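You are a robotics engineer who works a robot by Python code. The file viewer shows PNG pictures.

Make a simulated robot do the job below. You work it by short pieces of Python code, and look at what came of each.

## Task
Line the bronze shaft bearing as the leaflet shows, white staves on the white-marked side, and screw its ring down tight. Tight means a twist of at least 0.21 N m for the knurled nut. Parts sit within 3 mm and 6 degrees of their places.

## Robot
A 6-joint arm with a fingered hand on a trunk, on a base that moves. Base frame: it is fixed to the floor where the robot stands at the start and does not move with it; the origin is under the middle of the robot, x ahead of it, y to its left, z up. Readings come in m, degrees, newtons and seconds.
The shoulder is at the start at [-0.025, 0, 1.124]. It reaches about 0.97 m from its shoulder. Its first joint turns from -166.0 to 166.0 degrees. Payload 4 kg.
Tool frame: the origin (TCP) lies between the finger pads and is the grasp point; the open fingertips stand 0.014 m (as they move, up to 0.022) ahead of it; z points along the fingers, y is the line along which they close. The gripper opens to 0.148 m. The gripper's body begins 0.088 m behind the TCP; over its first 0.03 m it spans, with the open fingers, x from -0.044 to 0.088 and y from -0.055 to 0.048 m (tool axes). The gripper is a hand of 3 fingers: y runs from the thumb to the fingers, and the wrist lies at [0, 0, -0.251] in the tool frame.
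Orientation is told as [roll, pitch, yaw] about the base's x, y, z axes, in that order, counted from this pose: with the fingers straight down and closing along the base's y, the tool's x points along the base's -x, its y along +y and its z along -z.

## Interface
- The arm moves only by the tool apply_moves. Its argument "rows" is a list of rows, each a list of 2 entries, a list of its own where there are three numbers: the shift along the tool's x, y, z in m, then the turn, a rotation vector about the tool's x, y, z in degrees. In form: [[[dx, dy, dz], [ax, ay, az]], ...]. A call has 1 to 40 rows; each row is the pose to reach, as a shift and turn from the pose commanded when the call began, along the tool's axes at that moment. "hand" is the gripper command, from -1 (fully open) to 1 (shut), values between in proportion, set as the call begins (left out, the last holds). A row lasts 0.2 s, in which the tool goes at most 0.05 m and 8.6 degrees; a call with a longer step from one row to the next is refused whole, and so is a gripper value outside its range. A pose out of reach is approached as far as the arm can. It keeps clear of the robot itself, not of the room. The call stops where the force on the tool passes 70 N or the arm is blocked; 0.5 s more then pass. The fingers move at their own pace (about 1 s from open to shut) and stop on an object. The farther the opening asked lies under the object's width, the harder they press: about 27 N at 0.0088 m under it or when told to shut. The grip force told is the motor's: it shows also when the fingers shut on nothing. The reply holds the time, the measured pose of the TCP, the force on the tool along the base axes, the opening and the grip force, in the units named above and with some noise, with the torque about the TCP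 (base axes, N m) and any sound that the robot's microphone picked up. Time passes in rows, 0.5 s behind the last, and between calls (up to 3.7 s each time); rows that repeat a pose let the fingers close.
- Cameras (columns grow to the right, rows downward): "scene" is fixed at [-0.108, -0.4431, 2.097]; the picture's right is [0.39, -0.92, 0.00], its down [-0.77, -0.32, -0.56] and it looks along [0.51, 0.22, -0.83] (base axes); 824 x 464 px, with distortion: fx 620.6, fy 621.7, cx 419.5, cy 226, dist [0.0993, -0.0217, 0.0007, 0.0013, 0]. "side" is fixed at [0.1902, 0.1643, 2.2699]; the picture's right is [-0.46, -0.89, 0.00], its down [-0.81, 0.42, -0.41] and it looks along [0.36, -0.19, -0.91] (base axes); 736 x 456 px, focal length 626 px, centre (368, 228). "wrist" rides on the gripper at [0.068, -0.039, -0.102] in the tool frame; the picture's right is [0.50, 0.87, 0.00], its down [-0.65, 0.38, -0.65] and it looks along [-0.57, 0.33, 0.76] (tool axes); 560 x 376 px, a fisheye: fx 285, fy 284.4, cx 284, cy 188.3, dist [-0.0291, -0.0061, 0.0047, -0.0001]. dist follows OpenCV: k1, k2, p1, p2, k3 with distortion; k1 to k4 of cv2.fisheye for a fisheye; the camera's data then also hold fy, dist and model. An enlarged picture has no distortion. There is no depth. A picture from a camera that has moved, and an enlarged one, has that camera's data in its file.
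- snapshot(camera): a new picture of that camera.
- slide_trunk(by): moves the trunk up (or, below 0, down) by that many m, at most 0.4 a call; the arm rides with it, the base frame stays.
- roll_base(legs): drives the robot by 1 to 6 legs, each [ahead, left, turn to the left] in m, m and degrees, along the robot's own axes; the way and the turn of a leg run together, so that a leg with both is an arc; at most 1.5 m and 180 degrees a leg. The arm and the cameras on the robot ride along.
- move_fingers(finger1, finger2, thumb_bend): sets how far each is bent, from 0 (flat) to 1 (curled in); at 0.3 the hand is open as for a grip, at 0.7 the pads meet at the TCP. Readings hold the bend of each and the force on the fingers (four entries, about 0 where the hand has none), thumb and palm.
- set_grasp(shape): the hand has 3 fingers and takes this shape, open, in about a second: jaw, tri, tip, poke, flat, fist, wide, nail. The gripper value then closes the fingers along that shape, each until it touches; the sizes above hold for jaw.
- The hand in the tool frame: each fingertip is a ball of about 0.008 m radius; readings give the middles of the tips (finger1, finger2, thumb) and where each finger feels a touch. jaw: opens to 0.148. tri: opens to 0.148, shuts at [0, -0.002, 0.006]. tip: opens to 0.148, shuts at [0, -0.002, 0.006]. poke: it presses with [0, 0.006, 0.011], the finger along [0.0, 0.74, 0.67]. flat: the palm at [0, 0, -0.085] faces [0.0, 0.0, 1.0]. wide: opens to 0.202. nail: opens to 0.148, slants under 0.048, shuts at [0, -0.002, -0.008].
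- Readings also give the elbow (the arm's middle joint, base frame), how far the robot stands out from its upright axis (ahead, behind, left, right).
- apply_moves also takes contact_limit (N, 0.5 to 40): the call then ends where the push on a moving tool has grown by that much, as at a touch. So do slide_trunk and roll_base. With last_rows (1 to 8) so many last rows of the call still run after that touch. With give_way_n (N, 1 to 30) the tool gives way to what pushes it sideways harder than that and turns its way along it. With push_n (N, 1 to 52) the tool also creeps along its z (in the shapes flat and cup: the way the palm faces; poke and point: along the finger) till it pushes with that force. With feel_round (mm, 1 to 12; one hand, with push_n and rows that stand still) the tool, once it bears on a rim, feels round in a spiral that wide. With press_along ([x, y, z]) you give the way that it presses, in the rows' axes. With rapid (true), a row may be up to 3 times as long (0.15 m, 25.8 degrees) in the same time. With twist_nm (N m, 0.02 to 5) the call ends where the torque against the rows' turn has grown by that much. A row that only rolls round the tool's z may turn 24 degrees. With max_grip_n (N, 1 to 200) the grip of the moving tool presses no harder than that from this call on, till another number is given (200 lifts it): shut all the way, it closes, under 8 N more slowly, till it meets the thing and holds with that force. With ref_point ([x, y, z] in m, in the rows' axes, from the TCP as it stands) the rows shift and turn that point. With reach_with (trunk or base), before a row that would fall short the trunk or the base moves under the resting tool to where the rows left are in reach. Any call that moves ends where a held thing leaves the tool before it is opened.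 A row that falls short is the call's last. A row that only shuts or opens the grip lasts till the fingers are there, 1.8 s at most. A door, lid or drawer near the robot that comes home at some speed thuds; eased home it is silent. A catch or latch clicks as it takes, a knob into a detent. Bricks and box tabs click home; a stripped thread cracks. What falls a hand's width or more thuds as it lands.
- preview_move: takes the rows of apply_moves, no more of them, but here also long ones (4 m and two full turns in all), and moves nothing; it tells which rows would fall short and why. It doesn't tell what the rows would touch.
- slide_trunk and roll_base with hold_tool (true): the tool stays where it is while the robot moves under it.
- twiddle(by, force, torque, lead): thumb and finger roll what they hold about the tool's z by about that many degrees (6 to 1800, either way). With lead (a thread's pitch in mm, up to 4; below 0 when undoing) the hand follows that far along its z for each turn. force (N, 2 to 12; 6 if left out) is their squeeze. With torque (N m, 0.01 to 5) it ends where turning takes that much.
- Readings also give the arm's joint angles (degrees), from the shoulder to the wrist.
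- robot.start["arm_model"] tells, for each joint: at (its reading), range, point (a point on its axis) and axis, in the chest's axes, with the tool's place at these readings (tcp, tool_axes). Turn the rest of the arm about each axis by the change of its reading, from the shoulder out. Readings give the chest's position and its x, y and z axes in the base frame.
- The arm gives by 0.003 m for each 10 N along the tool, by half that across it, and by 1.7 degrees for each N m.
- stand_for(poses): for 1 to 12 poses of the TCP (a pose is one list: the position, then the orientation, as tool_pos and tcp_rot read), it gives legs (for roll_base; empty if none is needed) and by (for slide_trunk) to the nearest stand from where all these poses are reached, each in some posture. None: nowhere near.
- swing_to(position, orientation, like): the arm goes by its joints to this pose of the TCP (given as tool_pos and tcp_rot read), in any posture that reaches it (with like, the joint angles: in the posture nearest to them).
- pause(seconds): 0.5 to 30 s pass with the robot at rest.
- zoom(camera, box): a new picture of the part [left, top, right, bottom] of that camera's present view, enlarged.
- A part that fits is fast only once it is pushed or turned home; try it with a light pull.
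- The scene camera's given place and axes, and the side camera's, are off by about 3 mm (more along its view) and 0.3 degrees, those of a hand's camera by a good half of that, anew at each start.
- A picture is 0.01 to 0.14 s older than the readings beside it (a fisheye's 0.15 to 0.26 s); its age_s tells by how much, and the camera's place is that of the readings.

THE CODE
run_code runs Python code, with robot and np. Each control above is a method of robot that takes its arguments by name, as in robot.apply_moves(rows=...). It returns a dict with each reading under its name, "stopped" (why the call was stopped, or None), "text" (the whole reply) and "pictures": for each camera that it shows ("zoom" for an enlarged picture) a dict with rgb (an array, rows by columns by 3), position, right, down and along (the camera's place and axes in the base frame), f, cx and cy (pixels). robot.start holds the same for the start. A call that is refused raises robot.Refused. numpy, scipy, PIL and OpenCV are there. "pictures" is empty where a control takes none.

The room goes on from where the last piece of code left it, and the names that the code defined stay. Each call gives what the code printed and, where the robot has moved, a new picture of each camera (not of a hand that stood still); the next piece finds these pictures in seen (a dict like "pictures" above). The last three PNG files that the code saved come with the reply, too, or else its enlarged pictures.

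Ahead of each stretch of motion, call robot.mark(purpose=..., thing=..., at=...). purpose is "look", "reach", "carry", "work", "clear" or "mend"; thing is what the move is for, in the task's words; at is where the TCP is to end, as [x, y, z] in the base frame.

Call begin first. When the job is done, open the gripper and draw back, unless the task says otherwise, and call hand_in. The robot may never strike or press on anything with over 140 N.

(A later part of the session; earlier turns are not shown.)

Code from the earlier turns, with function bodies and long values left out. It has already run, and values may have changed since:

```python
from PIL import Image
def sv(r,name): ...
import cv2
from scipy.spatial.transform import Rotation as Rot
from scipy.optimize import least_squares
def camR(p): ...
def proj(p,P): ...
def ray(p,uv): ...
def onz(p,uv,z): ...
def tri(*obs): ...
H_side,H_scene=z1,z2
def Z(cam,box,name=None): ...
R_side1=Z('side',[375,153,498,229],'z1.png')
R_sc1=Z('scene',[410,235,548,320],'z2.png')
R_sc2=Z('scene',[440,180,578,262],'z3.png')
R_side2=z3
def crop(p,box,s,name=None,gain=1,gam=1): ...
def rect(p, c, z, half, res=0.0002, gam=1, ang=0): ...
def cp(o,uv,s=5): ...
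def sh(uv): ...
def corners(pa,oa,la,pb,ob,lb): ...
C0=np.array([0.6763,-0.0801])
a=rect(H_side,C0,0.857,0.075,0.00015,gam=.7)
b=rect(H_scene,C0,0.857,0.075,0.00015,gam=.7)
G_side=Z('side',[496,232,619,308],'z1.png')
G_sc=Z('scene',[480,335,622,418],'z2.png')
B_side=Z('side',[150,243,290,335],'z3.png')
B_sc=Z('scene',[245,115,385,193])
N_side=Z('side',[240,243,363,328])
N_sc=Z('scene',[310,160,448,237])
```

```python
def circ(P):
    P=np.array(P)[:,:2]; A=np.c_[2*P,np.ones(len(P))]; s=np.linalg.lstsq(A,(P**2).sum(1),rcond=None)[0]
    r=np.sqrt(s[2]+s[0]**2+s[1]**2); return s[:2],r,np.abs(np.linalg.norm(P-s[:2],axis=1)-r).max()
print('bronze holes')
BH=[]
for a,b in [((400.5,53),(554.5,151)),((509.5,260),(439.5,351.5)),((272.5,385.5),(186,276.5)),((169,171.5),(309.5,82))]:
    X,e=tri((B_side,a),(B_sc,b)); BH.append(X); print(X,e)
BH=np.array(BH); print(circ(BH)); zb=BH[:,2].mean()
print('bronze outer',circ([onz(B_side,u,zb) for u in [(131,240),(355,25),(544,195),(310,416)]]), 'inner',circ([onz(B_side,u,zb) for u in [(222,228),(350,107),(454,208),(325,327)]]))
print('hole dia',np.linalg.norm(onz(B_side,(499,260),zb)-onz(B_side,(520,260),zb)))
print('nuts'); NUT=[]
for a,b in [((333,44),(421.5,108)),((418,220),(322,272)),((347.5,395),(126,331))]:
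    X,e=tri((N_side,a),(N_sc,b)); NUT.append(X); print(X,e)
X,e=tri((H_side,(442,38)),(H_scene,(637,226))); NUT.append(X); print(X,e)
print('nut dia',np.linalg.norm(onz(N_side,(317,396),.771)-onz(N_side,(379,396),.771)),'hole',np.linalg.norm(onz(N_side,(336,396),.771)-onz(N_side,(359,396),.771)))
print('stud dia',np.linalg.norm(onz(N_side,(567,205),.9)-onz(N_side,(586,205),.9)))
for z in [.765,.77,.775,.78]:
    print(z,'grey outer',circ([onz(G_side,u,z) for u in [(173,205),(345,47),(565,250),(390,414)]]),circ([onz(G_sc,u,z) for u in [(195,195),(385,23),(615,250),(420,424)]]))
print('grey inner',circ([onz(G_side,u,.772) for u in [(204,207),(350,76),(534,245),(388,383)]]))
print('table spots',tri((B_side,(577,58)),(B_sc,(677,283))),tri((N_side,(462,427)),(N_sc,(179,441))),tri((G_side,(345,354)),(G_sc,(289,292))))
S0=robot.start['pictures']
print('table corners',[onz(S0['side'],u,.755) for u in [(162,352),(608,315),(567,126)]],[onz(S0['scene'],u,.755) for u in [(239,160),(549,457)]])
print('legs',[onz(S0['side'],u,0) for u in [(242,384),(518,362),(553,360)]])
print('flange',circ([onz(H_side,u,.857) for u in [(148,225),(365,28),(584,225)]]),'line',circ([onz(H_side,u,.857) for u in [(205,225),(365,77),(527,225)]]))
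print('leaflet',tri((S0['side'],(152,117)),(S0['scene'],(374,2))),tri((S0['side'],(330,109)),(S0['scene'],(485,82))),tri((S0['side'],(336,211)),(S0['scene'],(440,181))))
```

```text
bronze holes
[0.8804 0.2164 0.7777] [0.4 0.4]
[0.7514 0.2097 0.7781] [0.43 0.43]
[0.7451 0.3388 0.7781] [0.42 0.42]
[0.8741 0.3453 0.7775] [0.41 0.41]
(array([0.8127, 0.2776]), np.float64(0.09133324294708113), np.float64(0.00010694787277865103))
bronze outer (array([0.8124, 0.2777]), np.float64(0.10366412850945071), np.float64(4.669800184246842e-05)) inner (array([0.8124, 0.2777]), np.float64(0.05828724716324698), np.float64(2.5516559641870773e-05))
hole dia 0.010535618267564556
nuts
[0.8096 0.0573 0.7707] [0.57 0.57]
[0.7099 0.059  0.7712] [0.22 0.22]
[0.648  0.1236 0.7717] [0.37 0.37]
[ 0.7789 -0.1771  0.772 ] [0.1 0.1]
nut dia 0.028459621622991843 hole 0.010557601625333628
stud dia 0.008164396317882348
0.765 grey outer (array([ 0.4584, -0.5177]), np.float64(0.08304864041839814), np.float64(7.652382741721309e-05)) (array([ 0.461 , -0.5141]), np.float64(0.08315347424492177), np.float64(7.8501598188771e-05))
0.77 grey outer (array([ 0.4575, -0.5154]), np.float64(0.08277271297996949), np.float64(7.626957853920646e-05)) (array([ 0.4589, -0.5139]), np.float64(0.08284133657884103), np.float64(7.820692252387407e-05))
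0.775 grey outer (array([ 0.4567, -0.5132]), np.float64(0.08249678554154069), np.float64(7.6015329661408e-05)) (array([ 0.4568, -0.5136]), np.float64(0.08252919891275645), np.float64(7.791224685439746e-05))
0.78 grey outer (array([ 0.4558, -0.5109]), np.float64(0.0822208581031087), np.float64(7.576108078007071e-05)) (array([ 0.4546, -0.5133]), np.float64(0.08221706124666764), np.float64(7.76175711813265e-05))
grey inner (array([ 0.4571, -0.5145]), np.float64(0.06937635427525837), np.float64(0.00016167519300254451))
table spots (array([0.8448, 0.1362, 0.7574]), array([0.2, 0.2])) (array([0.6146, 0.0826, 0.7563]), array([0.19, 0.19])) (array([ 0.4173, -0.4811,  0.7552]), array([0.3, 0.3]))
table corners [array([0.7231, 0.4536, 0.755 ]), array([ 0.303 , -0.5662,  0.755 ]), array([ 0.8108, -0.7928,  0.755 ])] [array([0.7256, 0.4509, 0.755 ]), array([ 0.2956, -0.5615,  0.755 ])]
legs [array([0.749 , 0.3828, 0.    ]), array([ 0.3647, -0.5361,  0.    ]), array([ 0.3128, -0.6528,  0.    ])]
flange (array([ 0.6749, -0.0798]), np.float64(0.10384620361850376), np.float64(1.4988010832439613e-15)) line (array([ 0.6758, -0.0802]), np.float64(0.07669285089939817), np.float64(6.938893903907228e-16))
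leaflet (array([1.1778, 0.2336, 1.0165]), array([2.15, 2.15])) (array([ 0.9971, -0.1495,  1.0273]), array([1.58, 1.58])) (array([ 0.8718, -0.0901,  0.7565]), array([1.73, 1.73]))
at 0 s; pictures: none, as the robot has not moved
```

```python
def rp(uv,c=C0,res=0.00015,n=1000): return np.array([c[0]-(uv[1]-(n-1)/2)*res, c[1]-(uv[0]-(n-1)/2)*res])
gs=[((487,53),(657,80)),((690,93),(832,197)),((855,226),(936,379)),((944,412),(946,588)),((932,620),(887,733)),((872,762),(745,885)),((716,904),(548,956)),((516,959),(343,930)),((311,915),(167,814)),((145,787),(63,630)),((56,597),(52,422)),((66,391),(112,278)),((127,248),(254,125)),((283,107),(451,56))]
gc=[((486,46),(658,78)),((692,89),(833,197)),((858,225),(939,378)),((944,408),(946,586)),((934,618),(887,731)),((874,761),(747,884)),((718,903),(550,953)),((518,956),(344,928)),((311,914),(168,812)),((148,783),(64,626)),((56,595),(53,417)),((68,386),(114,272)),((130,243),(256,121)),((285,102),(454,53))]
for g in (gs,gc):
    P=np.array([[rp(a),rp(b)] for a,b in g]); M=P.mean(1); c,r,e=circ(M); print(c,r,e)
    az=np.degrees(np.arctan2(*(M-c).T[::-1])); print(az.round(1)); print((np.linalg.norm(M-c,axis=1)*1000).round(1)); print((np.linalg.norm(P[:,0]-P[:,1],axis=1)*1000).round(1))
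# rack: rectify at the staves' top height
RC=np.array([0.61,-0.27])
a=rect(R_side2,RC,0.864,0.1,0.0002,gam=.8,ang=-18);b=rect(R_sc1,RC,0.864,0.1,0.0002,gam=.8,ang=-18)
Image.fromarray(a).save('z1.png');Image.fromarray(b).save('z2.png')
```

```text
[ 0.6755 -0.0801] 0.06668977568163678 0.00015535373341631076
[  -9.4  -36.   -62.9  -89.3 -112.7 -135.9 -162.7  170.9  144.   117.2   90.6   67.4   44.1   17.4]
[66.7 66.8 66.7 66.8 66.6 66.5 66.7 66.7 66.6 66.7 66.8 66.7 66.6 66.6]
[25.8 26.4 26.  26.4 18.2 26.5 26.4 26.3 26.4 26.6 26.3 18.3 26.5 26.3]
[ 0.6759 -0.0803] 0.06675532978581232 0.00023086242399347756
[  -9.2  -36.1  -63.2  -89.3 -112.8 -135.9 -162.6  171.   144.1  117.1   90.5   67.1   43.8   17.2]
[66.9 66.7 66.8 66.6 66.7 66.8 66.9 66.8 66.8 66.5 66.9 66.8 66.7 66.7]
[26.2 26.6 26.  26.7 18.4 26.5 26.3 26.4 26.3 26.7 26.7 18.4 26.3 26.4]
at 0 s; pictures: z1.png, z2.png
```

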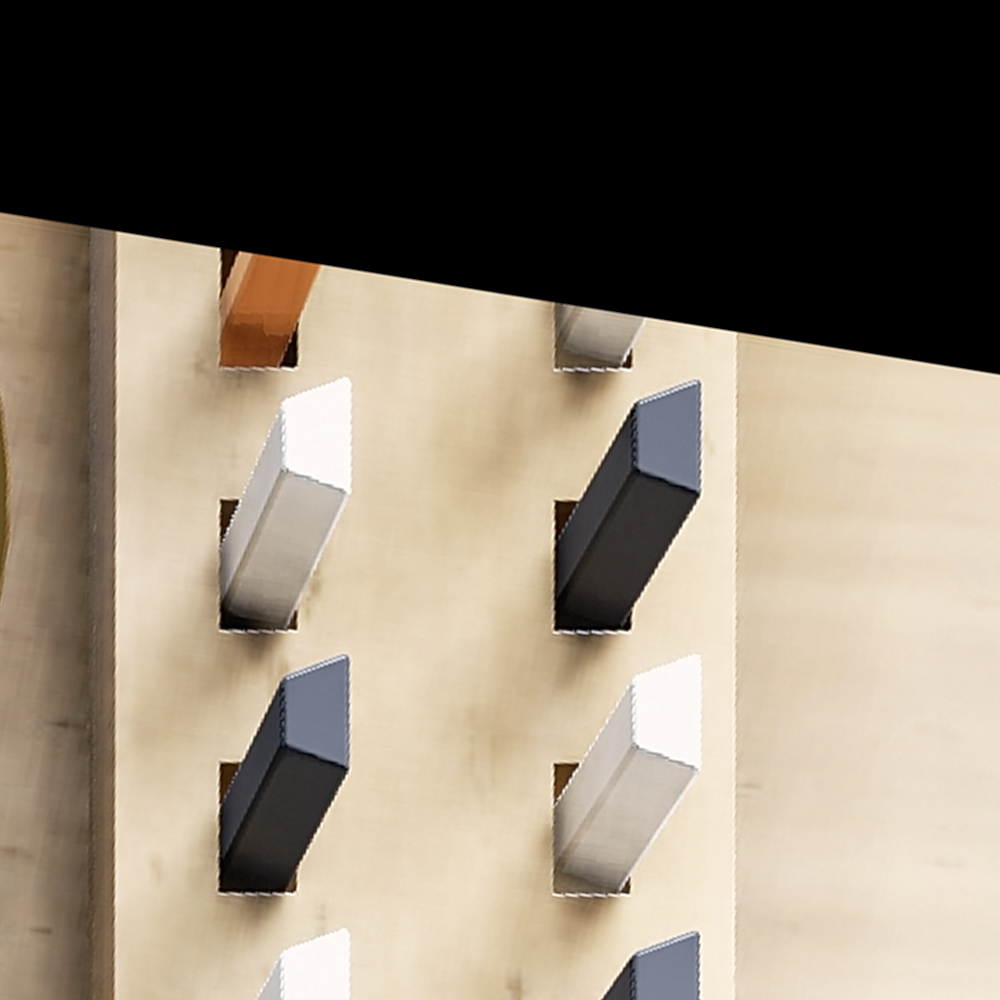

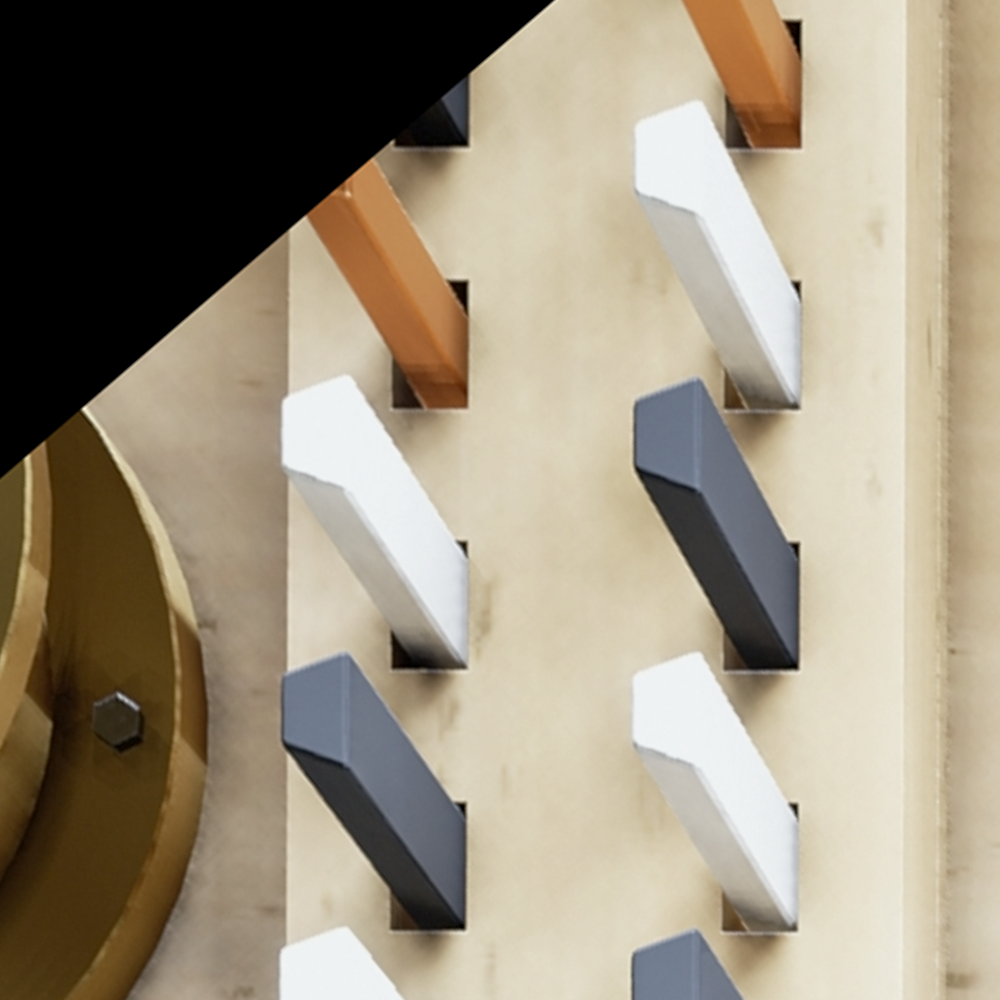

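```python
AM=robot.start['arm_model']
R0=np.diag([-1.,1,-1])
def Rrpy(rpy): return Rot.from_euler('xyz',rpy,degrees=True).as_matrix()@R0
def rpyR(R): return Rot.from_matrix(R@R0.T).as_euler('xyz',degrees=True)
def fk(q,cpos,cax):
    Rm=np.eye(3); t=np.zeros(3); pts=[]
    for i in range(7):
        p=np.array(AM['point'][i]); pts.append(Rm@p+t)
        if i==2: continue
        a=np.array(AM['axis'][i]); a=a/np.linalg.norm(a)
        Ri=Rot.from_rotvec(a*np.radians(q[i]-AM['at'][i])).as_matrix()
        t=Rm@(p-Ri@p)+t; Rm=Rm@Ri
    C=np.array(cax).T
    return C@(Rm@np.array(AM['tcp'])+t)+cpos, C@Rm@np.array(AM['tool_axes']).T, (np.array(pts)@C.T+cpos)
def ik(pos,R,cpos,cax,q0):
    idx=[0,1,3,4,5,6]
    def f(x):
        q=np.zeros(7); q[idx]=x; p,Rr,_=fk(q,cpos,cax)
        return np.r_[(p-pos)*10,Rot.from_matrix(Rr@R.T).as_rotvec()]
    s=least_squares(f,np.array(q0,float)[idx]); q=np.zeros(7); q[idx]=s.x
    return q,np.linalg.norm(s.fun[:3])/10
st=robot.start
print(fk(st['joint angles'],np.array(st['chest position']),st['chest axes'])[:2])
HC=np.array([0.6757,-0.0802]); HZ=0.857; KA=67.25
offs=23.3+26.68*np.arange(6)
G_KEY=[KA,KA-180]; G_WHITE=list(KA+offs); G_BLACK=list(KA-offs)
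print(G_WHITE,G_BLACK)
ra=np.radians(-17.9); ru=np.array([np.cos(ra),np.sin(ra)]); rv=np.array([-np.sin(ra),np.cos(ra)])
a18=np.radians(-18); e1=np.array([np.cos(a18),np.sin(a18)]); e2=np.array([-np.sin(a18),np.cos(a18)])
L2=RC+e1*(499.5-434)*0.0002+e2*(499.5-351.5)*0.0002   # back-face centre of left row, third stave
def slot(row,i): return L2+ru*0.055*(i-2)-rv*0.0702*row
COL={(0,0):'w',(0,1):'b',(0,2):'w',(0,3):'k',(0,4):'b',(0,5):'w',(0,6):'b',(1,0):'b',(1,1):'w',(1,2):'b',(1,3):'w',(1,4):'k',(1,5):'b',(1,6):'w'}
print({k:slot(*k) for k in COL})
poses=[[*slot(1,6),0.98,0,0,162],[*slot(0,6),0.98,0,0,162],[*slot(1,0),0.86,0,0,162],[0.74,-0.08,0.98,0,0,-90],[0.457,-0.514,0.775,0,0,0],[0.81,0.057,0.77,0,0,0]]
print(robot.stand_for(poses=poses)['text'])
print(robot.stand_for(poses=poses+[[0.8125,0.2777,0.77,0,0,0],[0.8125,0.2777,0.92,0,0,0]])['text'])
def chest_for(x,y,h):
    Rz=Rot.from_euler('z',h,degrees=True).as_matrix()
    return Rz@np.array([-0.0542,0.0017,1.129])+[x,y,0], (np.array(st['chest axes'])@Rz.T)
for base in [(0.2,-0.13,-22.6),(0.2,-0.14,0),(0.22,-0.05,-22.6),(0.24,0.0,-22.6)]:
    cp_,ca_=chest_for(*base); print('base',base,'u',base[0]*.923-base[1]*.385)
    for nm,pos,yaw in [('far',[*slot(1,6),0.98],162),('near',[*slot(1,0),0.86],162),('g170',[0.614,-0.07,0.97],80.6),('g197',[0.616,-0.099,0.97],107.3),('g-9',[0.738,-0.09,0.97],-99.4),('grey',[0.457,-0.514,0.775],0),('bronze',[0.8125,0.2777,0.85],0)]:
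        q,e=ik(np.array(pos),Rrpy([0,0,yaw]),cp_,ca_,[0,40,0,60,0,70,((-yaw-93+180)%360)-180]); print('  ',nm,q.round(0),round(e,4))
```

```text
(array([ 0.1544, -0.3922,  1.129 ]), array([[-1.    ,  0.0008,  0.0001],
       [ 0.0008,  1.    ,  0.0012],
       [-0.0001,  0.0011, -1.    ]]))
[np.float64(90.55), np.float64(117.23), np.float64(143.91), np.float64(170.58999999999997), np.float64(197.27), np.float64(223.95000000000002)] [np.float64(43.95), np.float64(17.269999999999996), np.float64(-9.409999999999997), np.float64(-36.08999999999999), np.float64(-62.77000000000001), np.float64(-89.45000000000002)]
{(0, 0): array([ 0.5269, -0.2121]), (0, 1): array([ 0.5793, -0.229 ]), (0, 2): array([ 0.6316, -0.2459]), (0, 3): array([ 0.6839, -0.2628]), (0, 4): array([ 0.7363, -0.2797]), (0, 5): array([ 0.7886, -0.2966]), (0, 6): array([ 0.841 , -0.3135]), (1, 0): array([ 0.5054, -0.2789]), (1, 1): array([ 0.5577, -0.2958]), (1, 2): array([ 0.61  , -0.3127]), (1, 3): array([ 0.6624, -0.3296]), (1, 4): array([ 0.7147, -0.3465]), (1, 5): array([ 0.767 , -0.3634]), (1, 6): array([ 0.8194, -0.3803])}
legs: [[0.45, 0.0, 0.0]]
by: 0.0
legs: [[0.45, 0.0, 0.0]]
by: 0.0
base (0.2, -0.13, -22.6) u 0.23465000000000003
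   far [-0. 54.  0. 41. -0. 77. 86.] 0.0
   near [  3.  23.   0. 132.   2.  18.  81.] 0.0
   g170 [ -30.   16.    0.  116.   -6.   42. -159.] 0.0
   g197 [-26.  16.   0. 116.  -5.  42. 170.] 0.0
   g-9 [-26.  31.   0.  89.  -4.  53.  15.] 0.0
   grey [  32.   45.    0.  106.   10.   23. -153.] 0.0
   bronze [-55.  82.   0.  12.  -6.  77. -57.] 0.0034
base (0.2, -0.14, 0) u 0.23850000000000002
   far [21. 53.  0. 44.  3. 76. 86.] 0.0
   near [ 23.  23.   0. 133.  10.  17.  75.] 0.0
   g170 [  -9.   16.    0.  115.   -2.   42. -160.] 0.0
   g197 [ -5.  16.   0. 115.  -1.  42. 169.] 0.0
   g-9 [-5. 31.  0. 88. -1. 54. 15.] 0.0
   grey [  52.   46.    0.  109.   17.   21. -158.] 0.0
   bronze [-33.  80.   0.  12.  -4.  74. -56.] 0.0052
base (0.22, -0.05, -22.6) u 0.22231
   far [ 6. 60.  0. 28.  1. 84. 79.] 0.0
   near [  15.   25.    0.  127.  186.  -21. -115.] 0.0
   g170 [ -19.   13.    0.  120.   -4.   40. -171.] 0.0
   g197 [-15.  14.   0. 119.  -3.  40. 157.] 0.0
   g-9 [-18.  28.   0.  93.  -3.  51.   6.] 0.0
   grey [  38.   50.    0.   93.    9.   31. -158.] 0.0
   bronze [-50.  65.   0.  46.  -7.  64. -60.] 0.0
base (0.24, 0.0, -22.6) u 0.22152
   far [11. 68.  0. 12.  1. 92. 75.] 0.0002
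   near [  23.   27.    0.  124.  188.  -23. -124.] 0.0
   g170 [ -11.   12.    0.  122.   -2.   39. -180.] 0.0
   g197 [ -7.  12.   0. 121.  -2.  39. 149.] 0.0
   g-9 [-12.  26.   0.  96.  -2.  50.   0.] 0.0
   grey [  42.   54.    0.   84.    9.   36. -162.] 0.0
   bronze [-47.  56.   0.  64.  -7.  55. -62.] 0.0
at 0 s; pictures: scene, wrist, side
```

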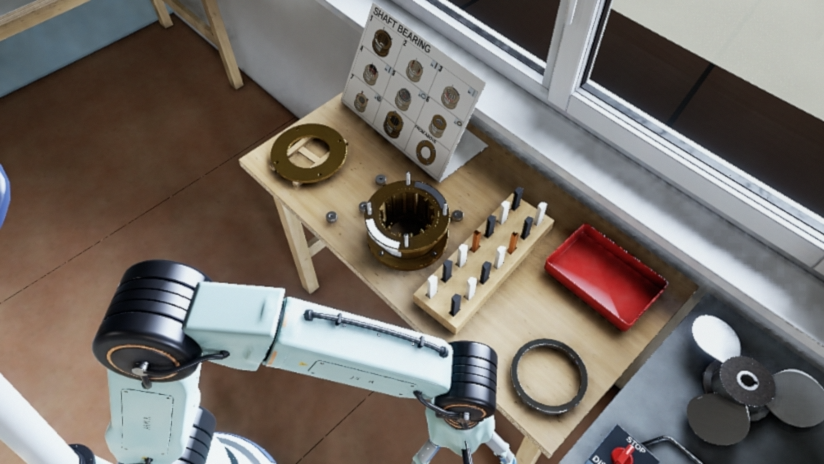

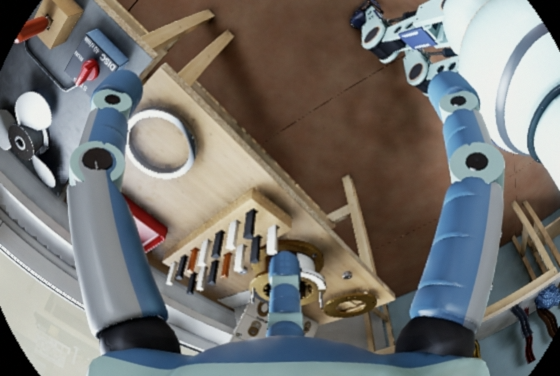

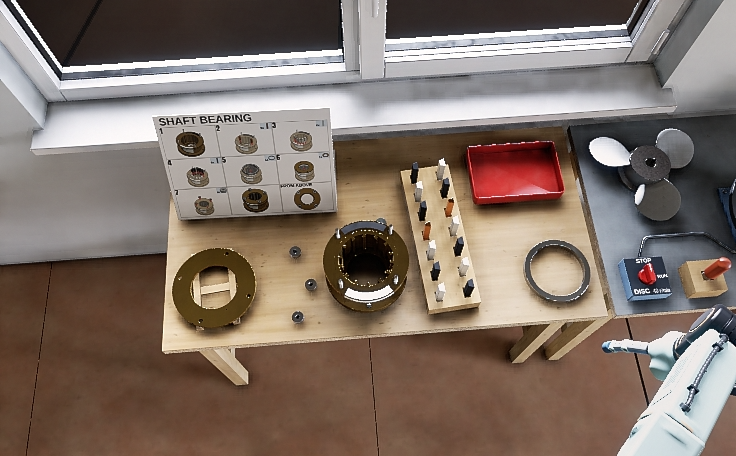

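```python
p=Z('wrist',[280,0,560,188],'z1.png'); p=Z('scene',[0,240,400,464],'z2.png'); p=Z('wrist',[0,0,560,376],'z3.png')
```

```text
at 0 s; pictures: z1.png, z2.png, z3.png
```

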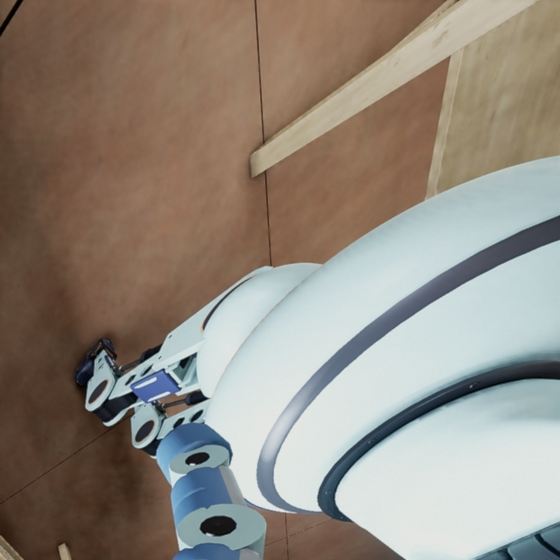

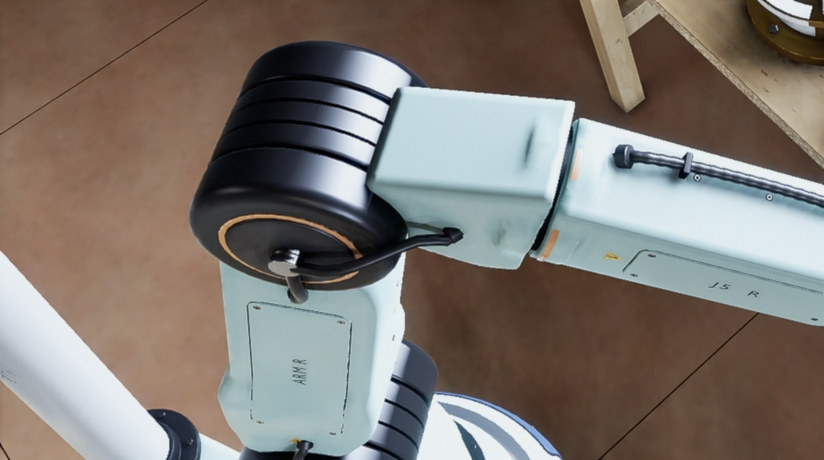

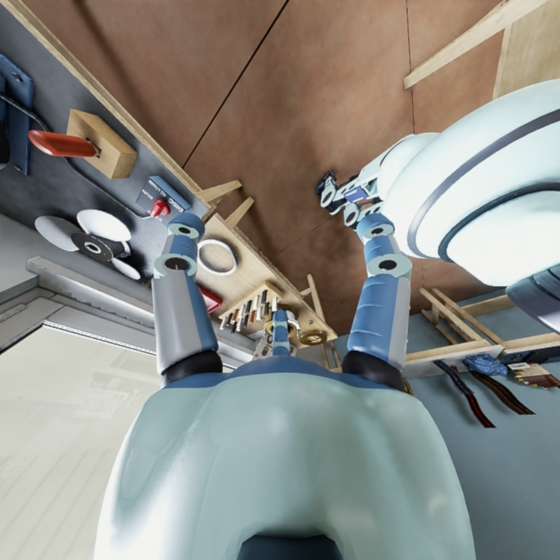

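```python
ps=Z('scene',[0,240,400,464]); pw=Z('wrist',[280,0,560,188])
for z in [0.6,0.7,0.75,0.8,0.85,0.9,0.95]:
    A=[onz(ps,u,z) for u in [(436,393),(480,402),(520,422),(556,457)]]
    B=[onz(pw,u,z) for u in [(556,157),(450,190),(330,258),(250,335),(207,420),(222,475),(275,512)]]
    print(z,np.array(A)[:,:2].round(3).tolist(),circ(B),np.array(B)[-3:,:2].round(3).tolist())
print('foot',onz(pw,(75,380),0.0),'knee',onz(pw,(135,440),0.3),onz(pw,(135,440),0.45))
```

```text
0.6 [[0.094, 0.16], [0.105, 0.108], [0.103, 0.055], [0.086, -0.002]] (array([-0.1914,  0.249 ]), np.float64(0.2771633475142273), np.float64(0.025428195670239018)) [[-0.007, 0.032], [0.052, 0.184], [0.041, 0.419]]
0.7 [[0.08, 0.12], [0.09, 0.071], [0.089, 0.021], [0.073, -0.031]] (array([-0.1469,  0.1412]), np.float64(0.23321799354019432), np.float64(0.02139645384841582)) [[0.009, -0.042], [0.058, 0.087], [0.049, 0.284]]
0.75 [[0.074, 0.1], [0.083, 0.053], [0.082, 0.005], [0.066, -0.046]] (array([-0.1247,  0.0872]), np.float64(0.21124531655317758), np.float64(0.01938058293750433)) [[0.016, -0.078], [0.061, 0.038], [0.053, 0.217]]
0.8 [[0.067, 0.08], [0.076, 0.035], [0.075, -0.012], [0.06, -0.061]] (array([-0.1025,  0.0333]), np.float64(0.18927263956616106), np.float64(0.017364712026592677)) [[0.024, -0.115], [0.064, -0.011], [0.057, 0.149]]
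0.85 [[0.06, 0.059], [0.069, 0.016], [0.068, -0.028], [0.053, -0.076]] (array([-0.0803, -0.0206]), np.float64(0.16729996257914445), np.float64(0.015348841115681022)) [[0.031, -0.152], [0.067, -0.06], [0.06, 0.082]]
0.9 [[0.053, 0.039], [0.062, -0.002], [0.061, -0.045], [0.047, -0.09]] (array([-0.058 , -0.0745]), np.float64(0.14532728559212782), np.float64(0.013332970204769395)) [[0.039, -0.189], [0.07, -0.108], [0.064, 0.014]]
0.95 [[0.047, 0.019], [0.055, -0.021], [0.054, -0.062], [0.04, -0.105]] (array([-0.0358, -0.1285]), np.float64(0.12335460860511122), np.float64(0.011317099293857852)) [[0.046, -0.225], [0.072, -0.157], [0.068, -0.053]]
foot [ 0.076  -0.1164  0.    ] knee [0.1094 0.0972 0.3   ] [0.1062 0.012  0.45  ]
at 0 s; pictures: 026_zoom.png, 027_zoom.png
```

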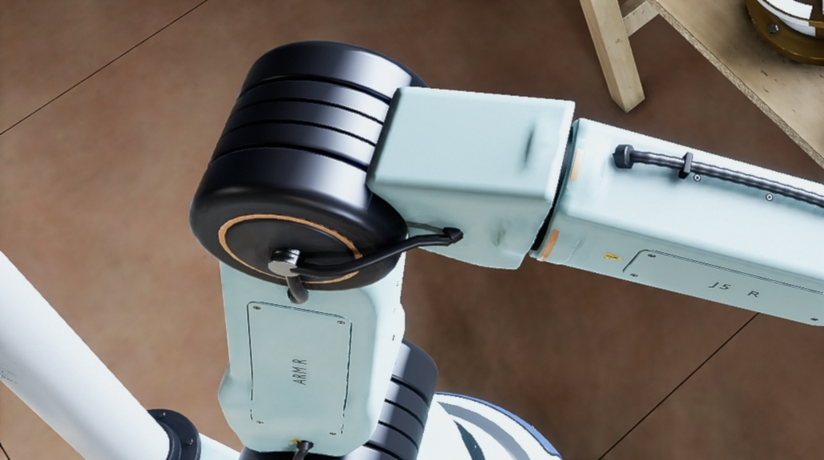

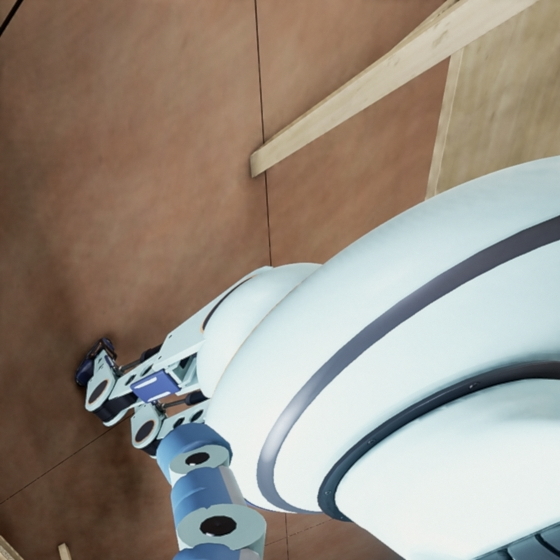

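```python
def show(r,keys=('stopped','time_s','tool_pos','tcp_rot','wrist_force','ft_torque','opening','grasp_force','joint angles')):
    print({k:r.get(k) for k in keys})
robot.mark(purpose='reach',thing='brown key staves in the rack',at=[0.395,-0.49,1.129])
r=robot.roll_base(legs=[[0.24,-0.10,0]])
print(r['text'])
```

```text
time_s: 2.2
tool_pos: [0.3955, -0.4971, 1.1276]
tcp_rot: [0.0, 0.0, -0.3]
wrist_force: [0.5, 0.6, 0.0]
ft_torque: [0.01, 0.03, 0.0]
opening: 0.1478
grasp_force: 0.0
shape: jaw
bend: [0.3, 0.3, 0.3]
finger forces: [0.1, 0.1, 0.0, 0.0, 0.1, 0.1]
fingertips: [[0.0716, 0.0402, 0.0057], [-0.0713, 0.0416, 0.0062], [-0.0001, -0.0817, 0.0065]]
joint angles: [69.8, 6.9, 0.0, 104.5, 7.9, 66.2, -162.8]
elbow: [0.2947, -0.1806, 1.4824]
trunk travel left (down, up): [-0.274, 0.043]
robot x, y, heading: [0.2401, -0.1036, -0.4]
stands out: [0.26, 0.278, 0.35, 0.484]
chest position: [0.1874, -0.1044, 1.1274]
chest axes: [[0.991, -0.0061, -0.1338], [0.0062, 1.0, 0.0002], [0.1338, -0.001, 0.991]]
at 2 s; pictures: scene, wrist, side
```

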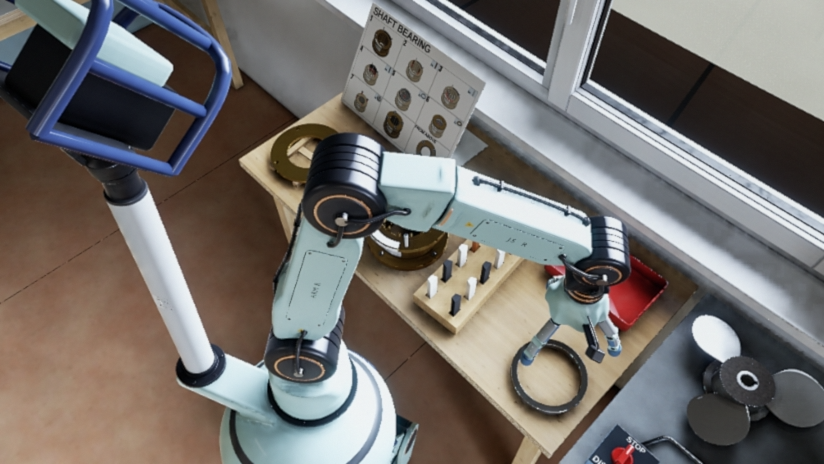

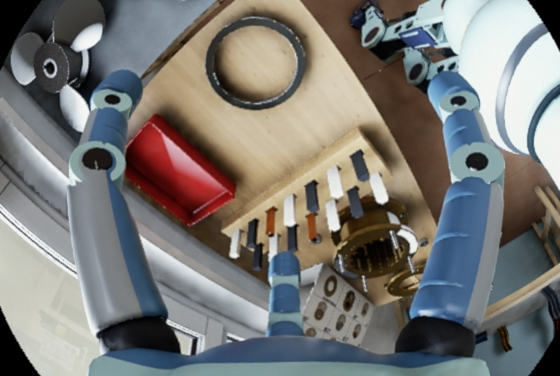

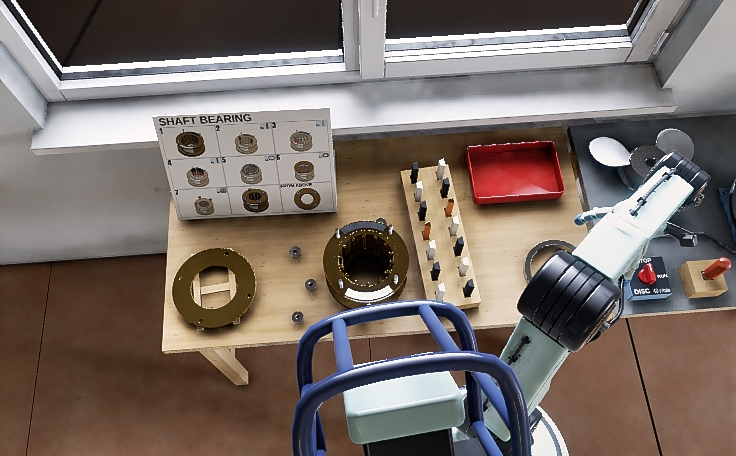

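```python
last=r
def Rof(r): return Rrpy(r['tcp_rot'])
def tips(r): return np.array(r['fingertips'])@Rof(r).T+r['tool_pos']
def Zat(cam,P,halfpx,name=None,src=None):
    p=(src or cur)[cam]; uv=proj(p,P)[0]; H,W=p['rgb'].shape[:2]
    hx=halfpx; hy=halfpx*(H/W if cam!='wrist' else 1)
    x0=np.clip(uv[0]-hx,0,W-2*hx); y0=np.clip(uv[1]-hy,0,H-2*hy)
    return Z(cam,[x0,y0,x0+2*hx,y0+2*hy],name)
def draw(p,pts=None,segs=None,name=None,s=2,gam=1,box=None):
    im=p['rgb']; 
    o=np.zeros(2)
    if box is not None: im=im[box[1]:box[3],box[0]:box[2]]; o=np.array(box[:2])
    im=cv2.resize(im,None,fx=s,fy=s,interpolation=cv2.INTER_CUBIC); im=((im/255.)**gam*255).astype(np.uint8).copy()
    if pts is not None:
        for uv in proj(p,pts):
            u=((uv-o)*s-0.5); cv2.drawMarker(im,(int(round(u[0])),int(round(u[1]))),(255,0,0),cv2.MARKER_CROSS,10,1)
    if segs is not None:
        for a,b in segs:
            uv=(proj(p,[a,b])-o)*s-0.5
            if np.abs(uv).max()<1e4: cv2.line(im,tuple((uv[0]*16).round().astype(int)),tuple((uv[1]*16).round().astype(int)),(0,255,0),1,cv2.LINE_AA,4)
    if name: Image.fromarray(im).save(name)
    return im
cur=seen
# stave section in (lateral, outward) with the back face at 0
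def section(kind):
    w=0.0081 if kind=='k' else 0.0121; t=0.0138; f=w-t*0.345
    return np.array([[w,0],[f,-t],[-f,-t],[-w,0]])
def stave_top(key,z=0.864):
    b=slot(*key); S=section(COL[key]); return np.array([[*(b+ru*s[0]-rv*s[1]),z] for s in S])
def loop(P): return [(P[i],P[(i+1)%len(P)]) for i in range(len(P))]
def groove_pts(az,kind,c=None,z=None):
    c=HC if c is None else c; z=HZ if z is None else z
    w=0.00915 if kind=='k' else 0.0132; d=0.0086; m=w-d*0.34; n=np.array([np.cos(np.radians(az)),np.sin(np.radians(az))]); t=np.array([-n[1],n[0]])
    return np.array([[*(c+n*rr+t*l),z] for l,rr in [(-m,0.0667-d),(-w,0.0667),(w,0.0667),(m,0.0667-d)]])
ALLG=sorted([(a%360,'k') for a in G_KEY]+[(a%360,'w') for a in G_WHITE]+[(a%360,'b') for a in G_BLACK])
def housing_segs(): return loop(np.vstack([groove_pts(a,k) for a,k in ALLG]))
rack_segs=sum([loop(stave_top(k)) for k in COL],[])
W1=Zat('wrist',[*slot(1,2),0.84],62); draw(W1,segs=rack_segs,name='z1.png')
T=tips(r); print(T)
a=Zat('scene',T.mean(0),69); draw(a,pts=T,name='z2.png',s=1.5)
b=Zat('side',T.mean(0),62); draw(b,pts=T,name='z3.png',s=1.5)
print({k:v for k,v in W1.items() if k!='rgb'})
CAL=[dict(r=r,wrist=[W1],scene=a,side=b)]
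```

```text
[[ 0.3241 -0.4565  1.1219]
 [ 0.467  -0.4559  1.1214]
 [ 0.3952 -0.5788  1.1211]]
{'position': array([ 0.3276, -0.5353,  1.2299]), 'right': array([-0.4951,  0.8689, -0.0005]), 'down': array([0.6576, 0.3751, 0.6533]), 'along': array([ 0.5678,  0.3232, -0.7571]), 'f': 1212.6, 'cx': 146.1, 'cy': 243.9, 'age_s': 0.222}
at 2 s; pictures: z1.png, z2.png, z3.png
```

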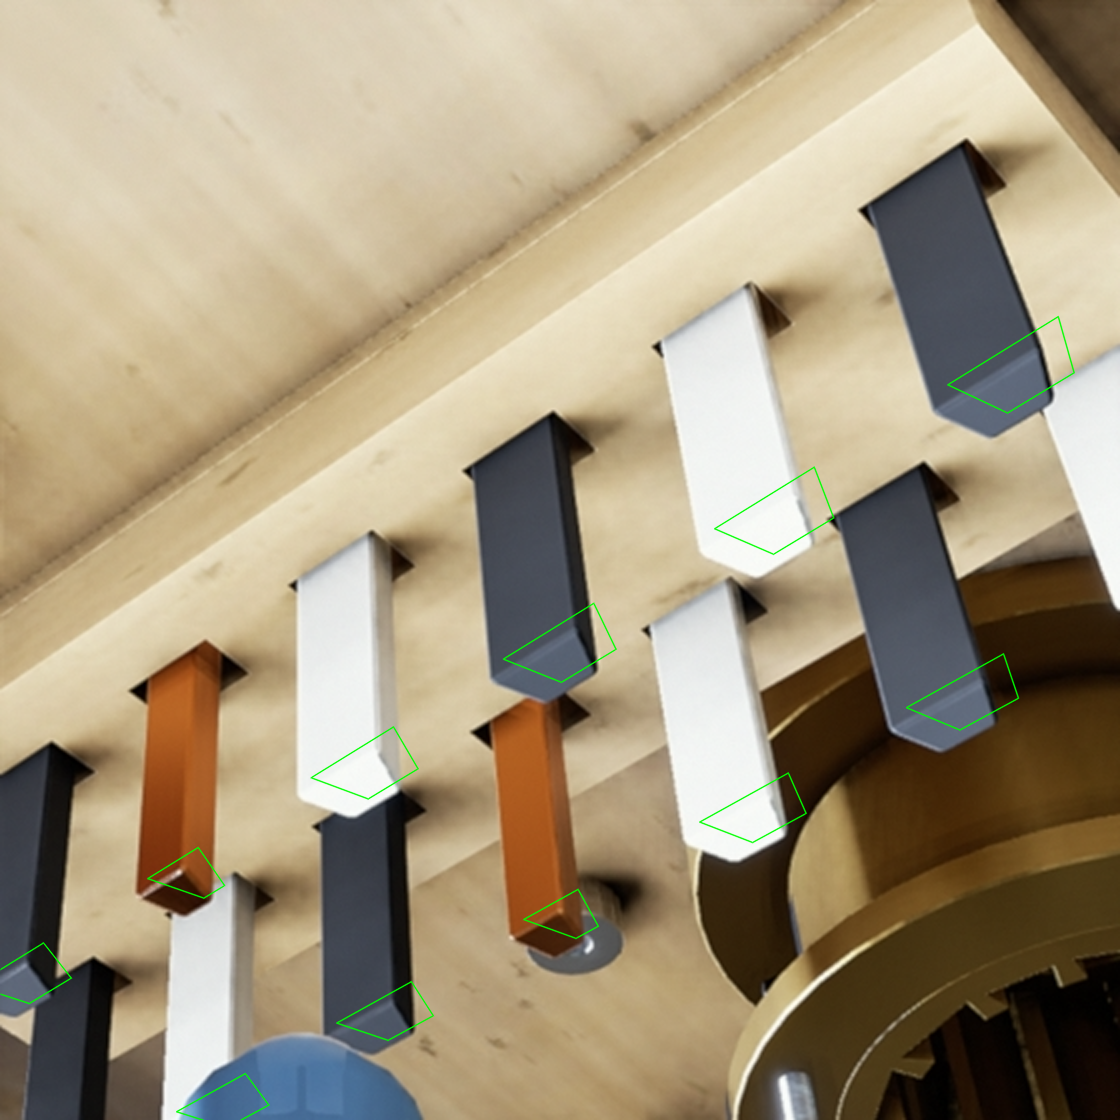

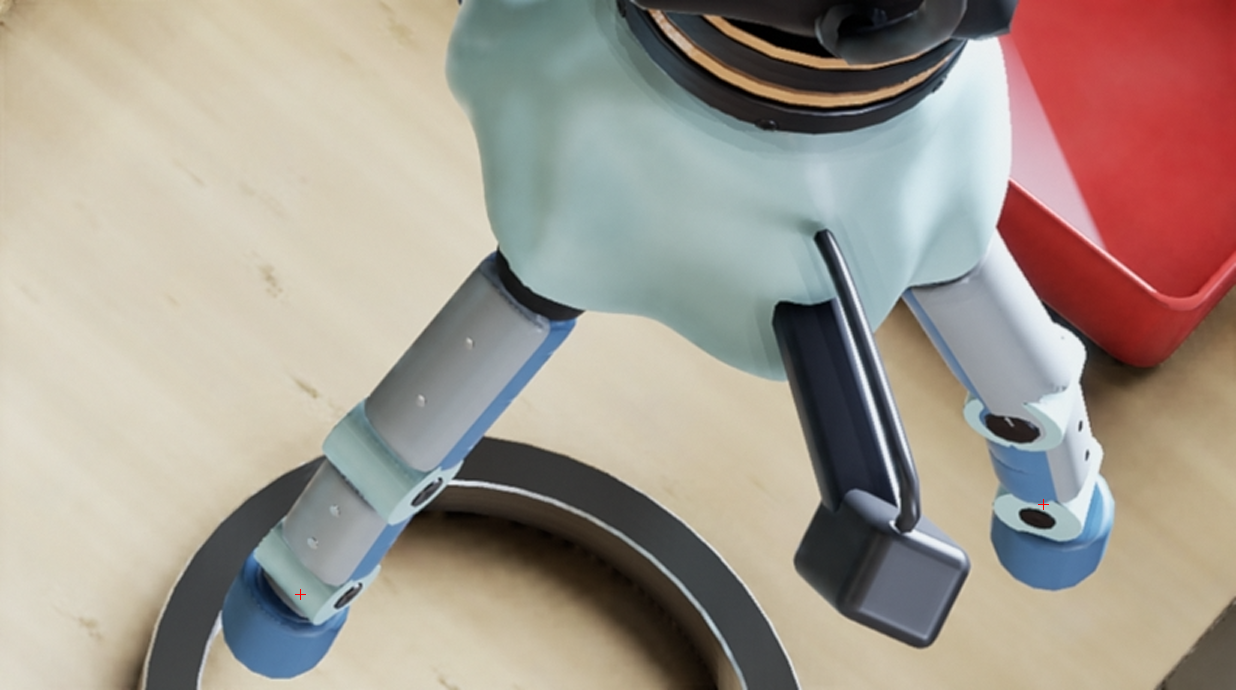

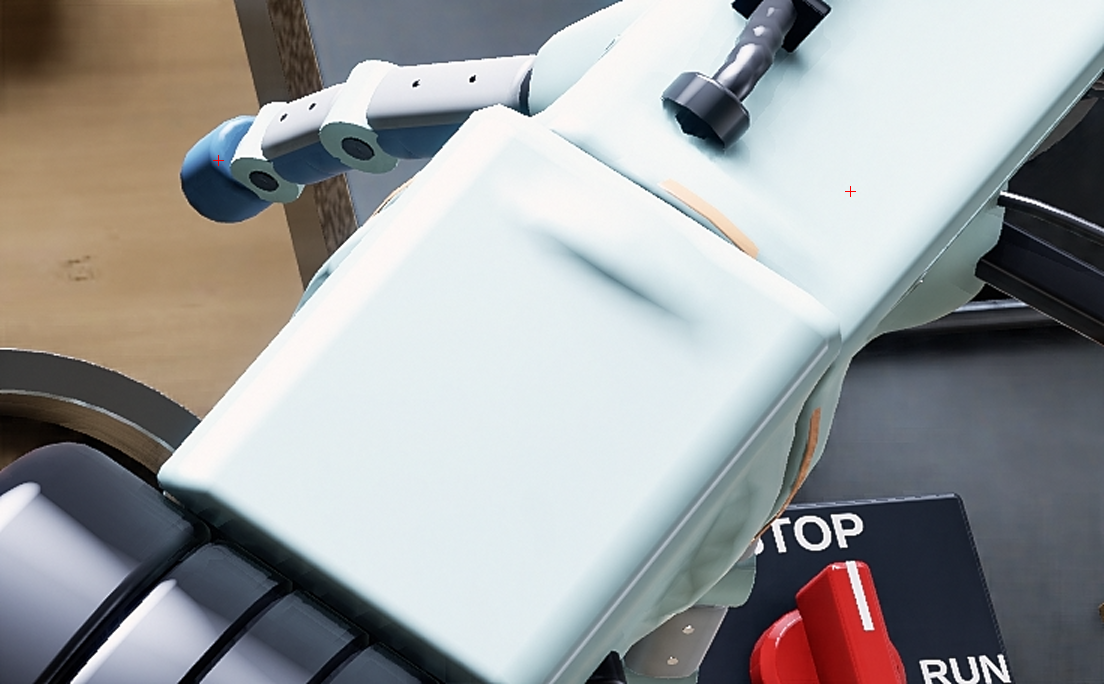

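```python
from scipy.ndimage import map_coordinates, gaussian_filter
def rz(a): a=np.radians(a); return np.array([[np.cos(a),-np.sin(a),0],[np.sin(a),np.cos(a),0],[0,0,1]])
def corr(p,e):
    q=dict(p); R=camR(p); q['position']=np.array(p['position'])+R.T@e[:3]
    R2=Rot.from_rotvec(e[3:6]).as_matrix().T@R; q['right'],q['down'],q['along']=R2; return q
def samp(segs,step=0.002,trim=0.0012):
    P=[];D=[]
    for a,b in segs:
        a=np.array(a);b=np.array(b);L=np.linalg.norm(b-a); d=(b-a)/L; n=max(1,int((L-2*trim)/step)+1)
        for t in (np.linspace(trim,L-trim,n) if n>1 else [L/2]): P.append(a+d*t); D.append(d)
    return np.array(P),np.array(D)
def hit_prism(P,c,poly,z0,z1,shrink=0.0003):
    # does the segment P->c pass through the upright convex prism?
    d=c-P; t0=np.full(len(P),1e-4); t1=np.ones(len(P)); cen=poly.mean(0); pl=[]
    for i in range(len(poly)):
        a=poly[i];e=poly[(i+1)%len(poly)]-a; n=np.array([e[1],-e[0]]); n/=np.linalg.norm(n)
        if n@(cen-a)>0:n=-n
        pl.append((np.r_[n,0],n@a-shrink))
    pl+= [(np.array([0,0,1.]),z1-shrink),(np.array([0,0,-1.]),-z0)]
    ok=np.ones(len(P),bool)
    for n,h in pl:
        nd=d@n; s=h-P@n
        with np.errstate(divide='ignore',invalid='ignore'): t=s/nd
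        t1=np.where(nd>0,np.minimum(t1,t),t1); t0=np.where(nd<0,np.maximum(t0,t),t0); ok&=~((nd==0)&(s<0))
    return ok&(t0<t1)
def prep(p,sig=0.8):
    if '_g' not in p: p['_g']=np.stack([gaussian_filter((p['rgb'][...,i]/255.)**0.7,sig) for i in range(3)])
    return p['_g']
def findedge(p,pc,P,D,w,thr=0.012):
    g=prep(p); uv=proj(pc,P); t=proj(pc,P+D*1e-4)-uv; t/=np.linalg.norm(t,axis=1)[:,None]+1e-12; n=np.c_[-t[:,1],t[:,0]]
    H,W=g.shape[1:]; s=np.arange(-w-1,w+1.01,0.25)
    prof=0
    for k in (-1,0,1):
        X=uv[:,None,:]+s[None,:,None]*n[:,None,:]+k*t[:,None,:]-0.5
        prof=prof+np.stack([map_coordinates(g[i],[X[...,1],X[...,0]],order=1,mode='nearest') for i in range(3)])/3
    gr=np.sqrt((((prof[...,4:]-prof[...,:-4]))**2).mean(0)); sc=s[2:-2]
    wgt=np.exp(-0.5*(sc/(w*0.8))**2); j=(np.sqrt(gr)*wgt*np.pad((gr[:,1:-1]>=gr[:,2:])&(gr[:,1:-1]>=gr[:,:-2]),((0,0),(1,1)))).argmax(1)
    ok=(gr[np.arange(len(P)),j]>thr)&(j>0)&(uv[:,0]>w+2)&(uv[:,0]<W-w-2)&(uv[:,1]>w+2)&(uv[:,1]<H-w-2)&((P-pc['position'])@pc['along']>0.02)
    return uv+sc[j][:,None]*n,n,ok
# rack frame: x along the rows, y to the left, origin at back-face centre of stave (0,3), z=0 at the stave tops
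def rsec(key): S=section(COL[key]); return np.c_[S[:,0],-S[:,1]]
RK={}
_P=[];_D=[];_K=[];_T=[]
for key in COL:
    S=rsec(key)
    for typ,segs in [(0,loop(np.c_[S,np.zeros(4)])),(1,loop(np.array([[.0138,-.001,0],[.0138,.015,0],[-.0138,.015,0],[-.0138,-.001,0]])))]:
        P,D=samp(segs,0.003,0.002); _P.append(P);_D.append(D);_K+= [key]*len(P); _T+=[typ]*len(P)
RP=np.vstack(_P);RD=np.vstack(_D);RKEY=np.array(_K);RTYP=np.array(_T)
# parameters
NM=['hx','hy','hz','ha','rx','ry','rz','ra','pa','pb','dz']
X0=np.array([HC[0],HC[1],HZ,KA,*slot(0,3),0.864,-17.9,0.055,0.0702,0.070])
def rack_xf(x,P,key,typ=0):
    key=np.atleast_2d(key); Q=P+np.c_[(key[:,1]-3)*x[8],-key[:,0]*x[9],-np.broadcast_to(typ,len(key))*x[10]]
    return Q@rz(x[7]).T+x[4:7]
_hs=loop(np.vstack([groove_pts(a-KA,k,np.zeros(2),0) for a,k in ALLG]))
HP,HD=samp(_hs,0.0025,0.0015)
def hous_xf(x,P): return P@rz(x[3]).T+x[:3]
def ngon(c,r,n=12): a=np.arange(n)*2*np.pi/n; return np.array(c[:2])+r*np.c_[np.cos(a),np.sin(a)]
def hand_mask(r,pc,P):
    # sight lines that pass near the fingers
    R=Rof(r); c=pc['position']; m=np.zeros(len(P),bool); d=P-c; L=np.linalg.norm(d,axis=1); d=d/L[:,None]
    for tp in np.array(r['fingertips']):
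        u=np.r_[tp[:2]/np.linalg.norm(tp[:2]),0]; base=u*0.04+[0,0,-0.09]
        for s in np.linspace(0,1,10):
            q=R@(tp*(1-s)+base*s+u*0.012*np.sin(np.pi*s))+r['tool_pos']; t=(q-c)@d.T
            m|=(np.linalg.norm((q-c)-t[:,None]*d,axis=1)<0.0135+0.004*s)&(t<L)
    return m
present=set(COL)
def observe(v,x,e,w):
    p=v['p']; pc=corr(p,e); out=[]; c=pc['position']
    pres=v.get('present',set(COL))
    polys=[(rack_xf(x,np.c_[rsec(k),np.zeros(4)],[k]*4)[:,:2],0.76,x[6]) for k in pres]
    for what in v['what']:
        if what=='r':
            P=rack_xf(x,RP,RKEY,RTYP); D=RD@rz(x[7]).T
            vis=np.array([(tuple(k) in pres) or t==1 for k,t in zip(RKEY,RTYP)])
            for poly,z0,z1 in polys: vis&=~hit_prism(P,c,poly,z0,z1,np.float64(0.0002))
            vis&=~hit_prism(P,c,ngon(x[:2],0.108),0.75,x[2]+0.002)
        else:
            P=hous_xf(x,HP); D=HD@rz(x[3]).T; vis=np.ones(len(P),bool)
            for k in range(4): vis&=~hit_prism(P,c,ngon(hous_xf(x,0.0913*rz(45+90*k)[:,0]),0.006,6),x[2],x[2]+0.047)
            for poly,z0,z1 in v.get('occ',[]): vis&=~hit_prism(P,c,poly,z0,z1,-0.001)
        if 'r' in v: vis&=~hand_mask(v['r'],pc,P)
        q,n,ok=findedge(p,pc,P,D,w); i=np.where(ok&vis)[0]; out.append((what,i,q[i],n[i]))
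    return out
CI={'scene':11,'side':17,'wrist':23}
XX=np.r_[X0,np.zeros(18)]
SIG=np.r_[.02,.02,.02,2,.02,.02,.02,2,.001,.001,.002,[.008]*3,[.008]*3,[.008]*3,[.008]*3,[.002]*3,[.003]*3]
XP=XX.copy()
def bundle(views,x,ws,verbose=True):
    for w in ws:
        obs=[observe(v,x,x[CI[v['cam']]:][:6],w*v.get('ws',1)) for v in views]
        def f(x,split=False):
            res=[]
            for v,ob in zip(views,obs):
                pc=corr(v['p'],x[CI[v['cam']]:][:6]); rr=[]
                for what,i,q,n in ob:
                    if len(i)==0: continue
                    P=rack_xf(x,RP[i],RKEY[i],RTYP[i]) if what=='r' else hous_xf(x,HP[i])
                    dist=(P-pc['position'])@pc['along']
                    rr.append(((proj(pc,P)-q)*n).sum(1)*dist/pc['f']*1000)
                res.append(np.concatenate(rr) if rr else np.zeros(0))
            if split: return res
            a=np.concatenate(res)/0.35; a=np.sign(a)*np.sqrt(np.log1p(a*a))*0.35
            return np.r_[a,(x-XP)/SIG]
        x=least_squares(f,x,x_scale=SIG,max_nfev=15).x
    if verbose:
        print([(v['cam'],len(a),round(float(np.median(np.abs(a))),2)) for v,a in zip(views,f(x,True)) if len(a)])
        print(dict(zip(NM,x[:11].round(4).tolist()))); print({k:(x[i:i+3]*1000).round(1).tolist()+np.degrees(x[i+3:i+6]).round(2).tolist() for k,i in CI.items()})
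    return x
VF=[dict(p=H_side,cam='side',what='h'),dict(p=H_scene,cam='scene',what='h'),dict(p=R_side1,cam='side',what='r'),dict(p=R_side2,cam='side',what='r'),dict(p=R_sc1,cam='scene',what='r'),dict(p=R_sc2,cam='scene',what='r')]
XX=bundle(VF,XX,[4,3,2])
W2=Zat('wrist',[*HC,0.857],55)
W3=Zat('wrist',[*slot(1,5),0.83],50)
# start the wrist views from the offset that the picture shows
x=XX.copy(); 
d=onz(W1,(493/2,680/2),0.864)-stave_top((1,2))[0]; print(d)
x[[0,1]]+=d[:2]; x[[4,5]]+=d[:2]
for c in ('scene','side'): x[CI[c]:CI[c]+3]+=camR(S0[c])@d
VW=[dict(p=W1,cam='wrist',what='r',r=r,ws=1.3),dict(p=W2,cam='wrist',what='h',r=r,ws=1.3),dict(p=W3,cam='wrist',what='r',r=r,ws=1.3)]
XX=bundle(VF+VW,x,[5,4,3,2])
def model_segs(x,pres=None):
    s=sum([loop(rack_xf(x,np.c_[rsec(k),np.zeros(4)],[k]*4)) for k in (pres if pres is not None else present)],[])
    s+=sum([loop(rack_xf(x,np.array([[.0138,-.001,0],[.0138,.015,0],[-.0138,.015,0],[-.0138,-.001,0]]),[k]*4,1)) for k in COL],[])
    return s+[(hous_xf(x,a),hous_xf(x,b)) for a,b in _hs]
def cc(p,cam='wrist'): return corr(p,XX[CI[cam]:][:6])
draw(cc(W1),segs=model_segs(XX),name='z1.png'); draw(cc(W2),segs=model_segs(XX),name='z2.png',gam=.7); draw(cc(R_side2,'side'),segs=model_segs(XX),name='z3.png');
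```

```text
[('side', 246, 0.13), ('scene', 242, 0.22), ('side', 230, 0.13), ('side', 230, 0.11), ('scene', 284, 0.12), ('scene', 262, 0.13)]
{'hx': 0.6819, 'hy': -0.0822, 'hz': 0.8577, 'ha': 67.4274, 'rx': 0.6906, 'ry': -0.2656, 'rz': 0.8646, 'ra': -18.1491, 'pa': 0.0554, 'pb': 0.0703, 'dz': 0.0695}
{'scene': [-0.9, 2.2, 1.3, 0.25, 0.2, -0.11], 'side': [-0.1, -0.2, -2.2, 0.24, -0.04, -0.04], 'wrist': [0.0, 0.0, 0.0, 0.0, 0.0, 0.0]}
[0.0064 0.0015 0.    ]
[('side', 246, 0.14), ('scene', 242, 0.23), ('side', 230, 0.12), ('side', 230, 0.11), ('scene', 284, 0.11), ('scene', 262, 0.12), ('wrist', 178, 0.2), ('wrist', 131, 0.69), ('wrist', 86, 0.17)]
{'hx': 0.6862, 'hy': -0.082, 'hz': 0.8594, 'ha': 67.3415, 'rx': 0.6946, 'ry': -0.2654, 'rz': 0.8662, 'ra': -18.2511, 'pa': 0.0554, 'pb': 0.0703, 'dz': 0.0693}
{'scene': [-1.7, -0.3, 2.9, 0.31, 0.28, -0.03], 'side': [-2.4, -3.0, -1.7, 0.29, -0.03, 0.06], 'wrist': [0.1, -0.4, -0.3, -0.04, 0.04, -0.05]}
at 2 s; pictures: z1.png, z2.png, z3.png
```

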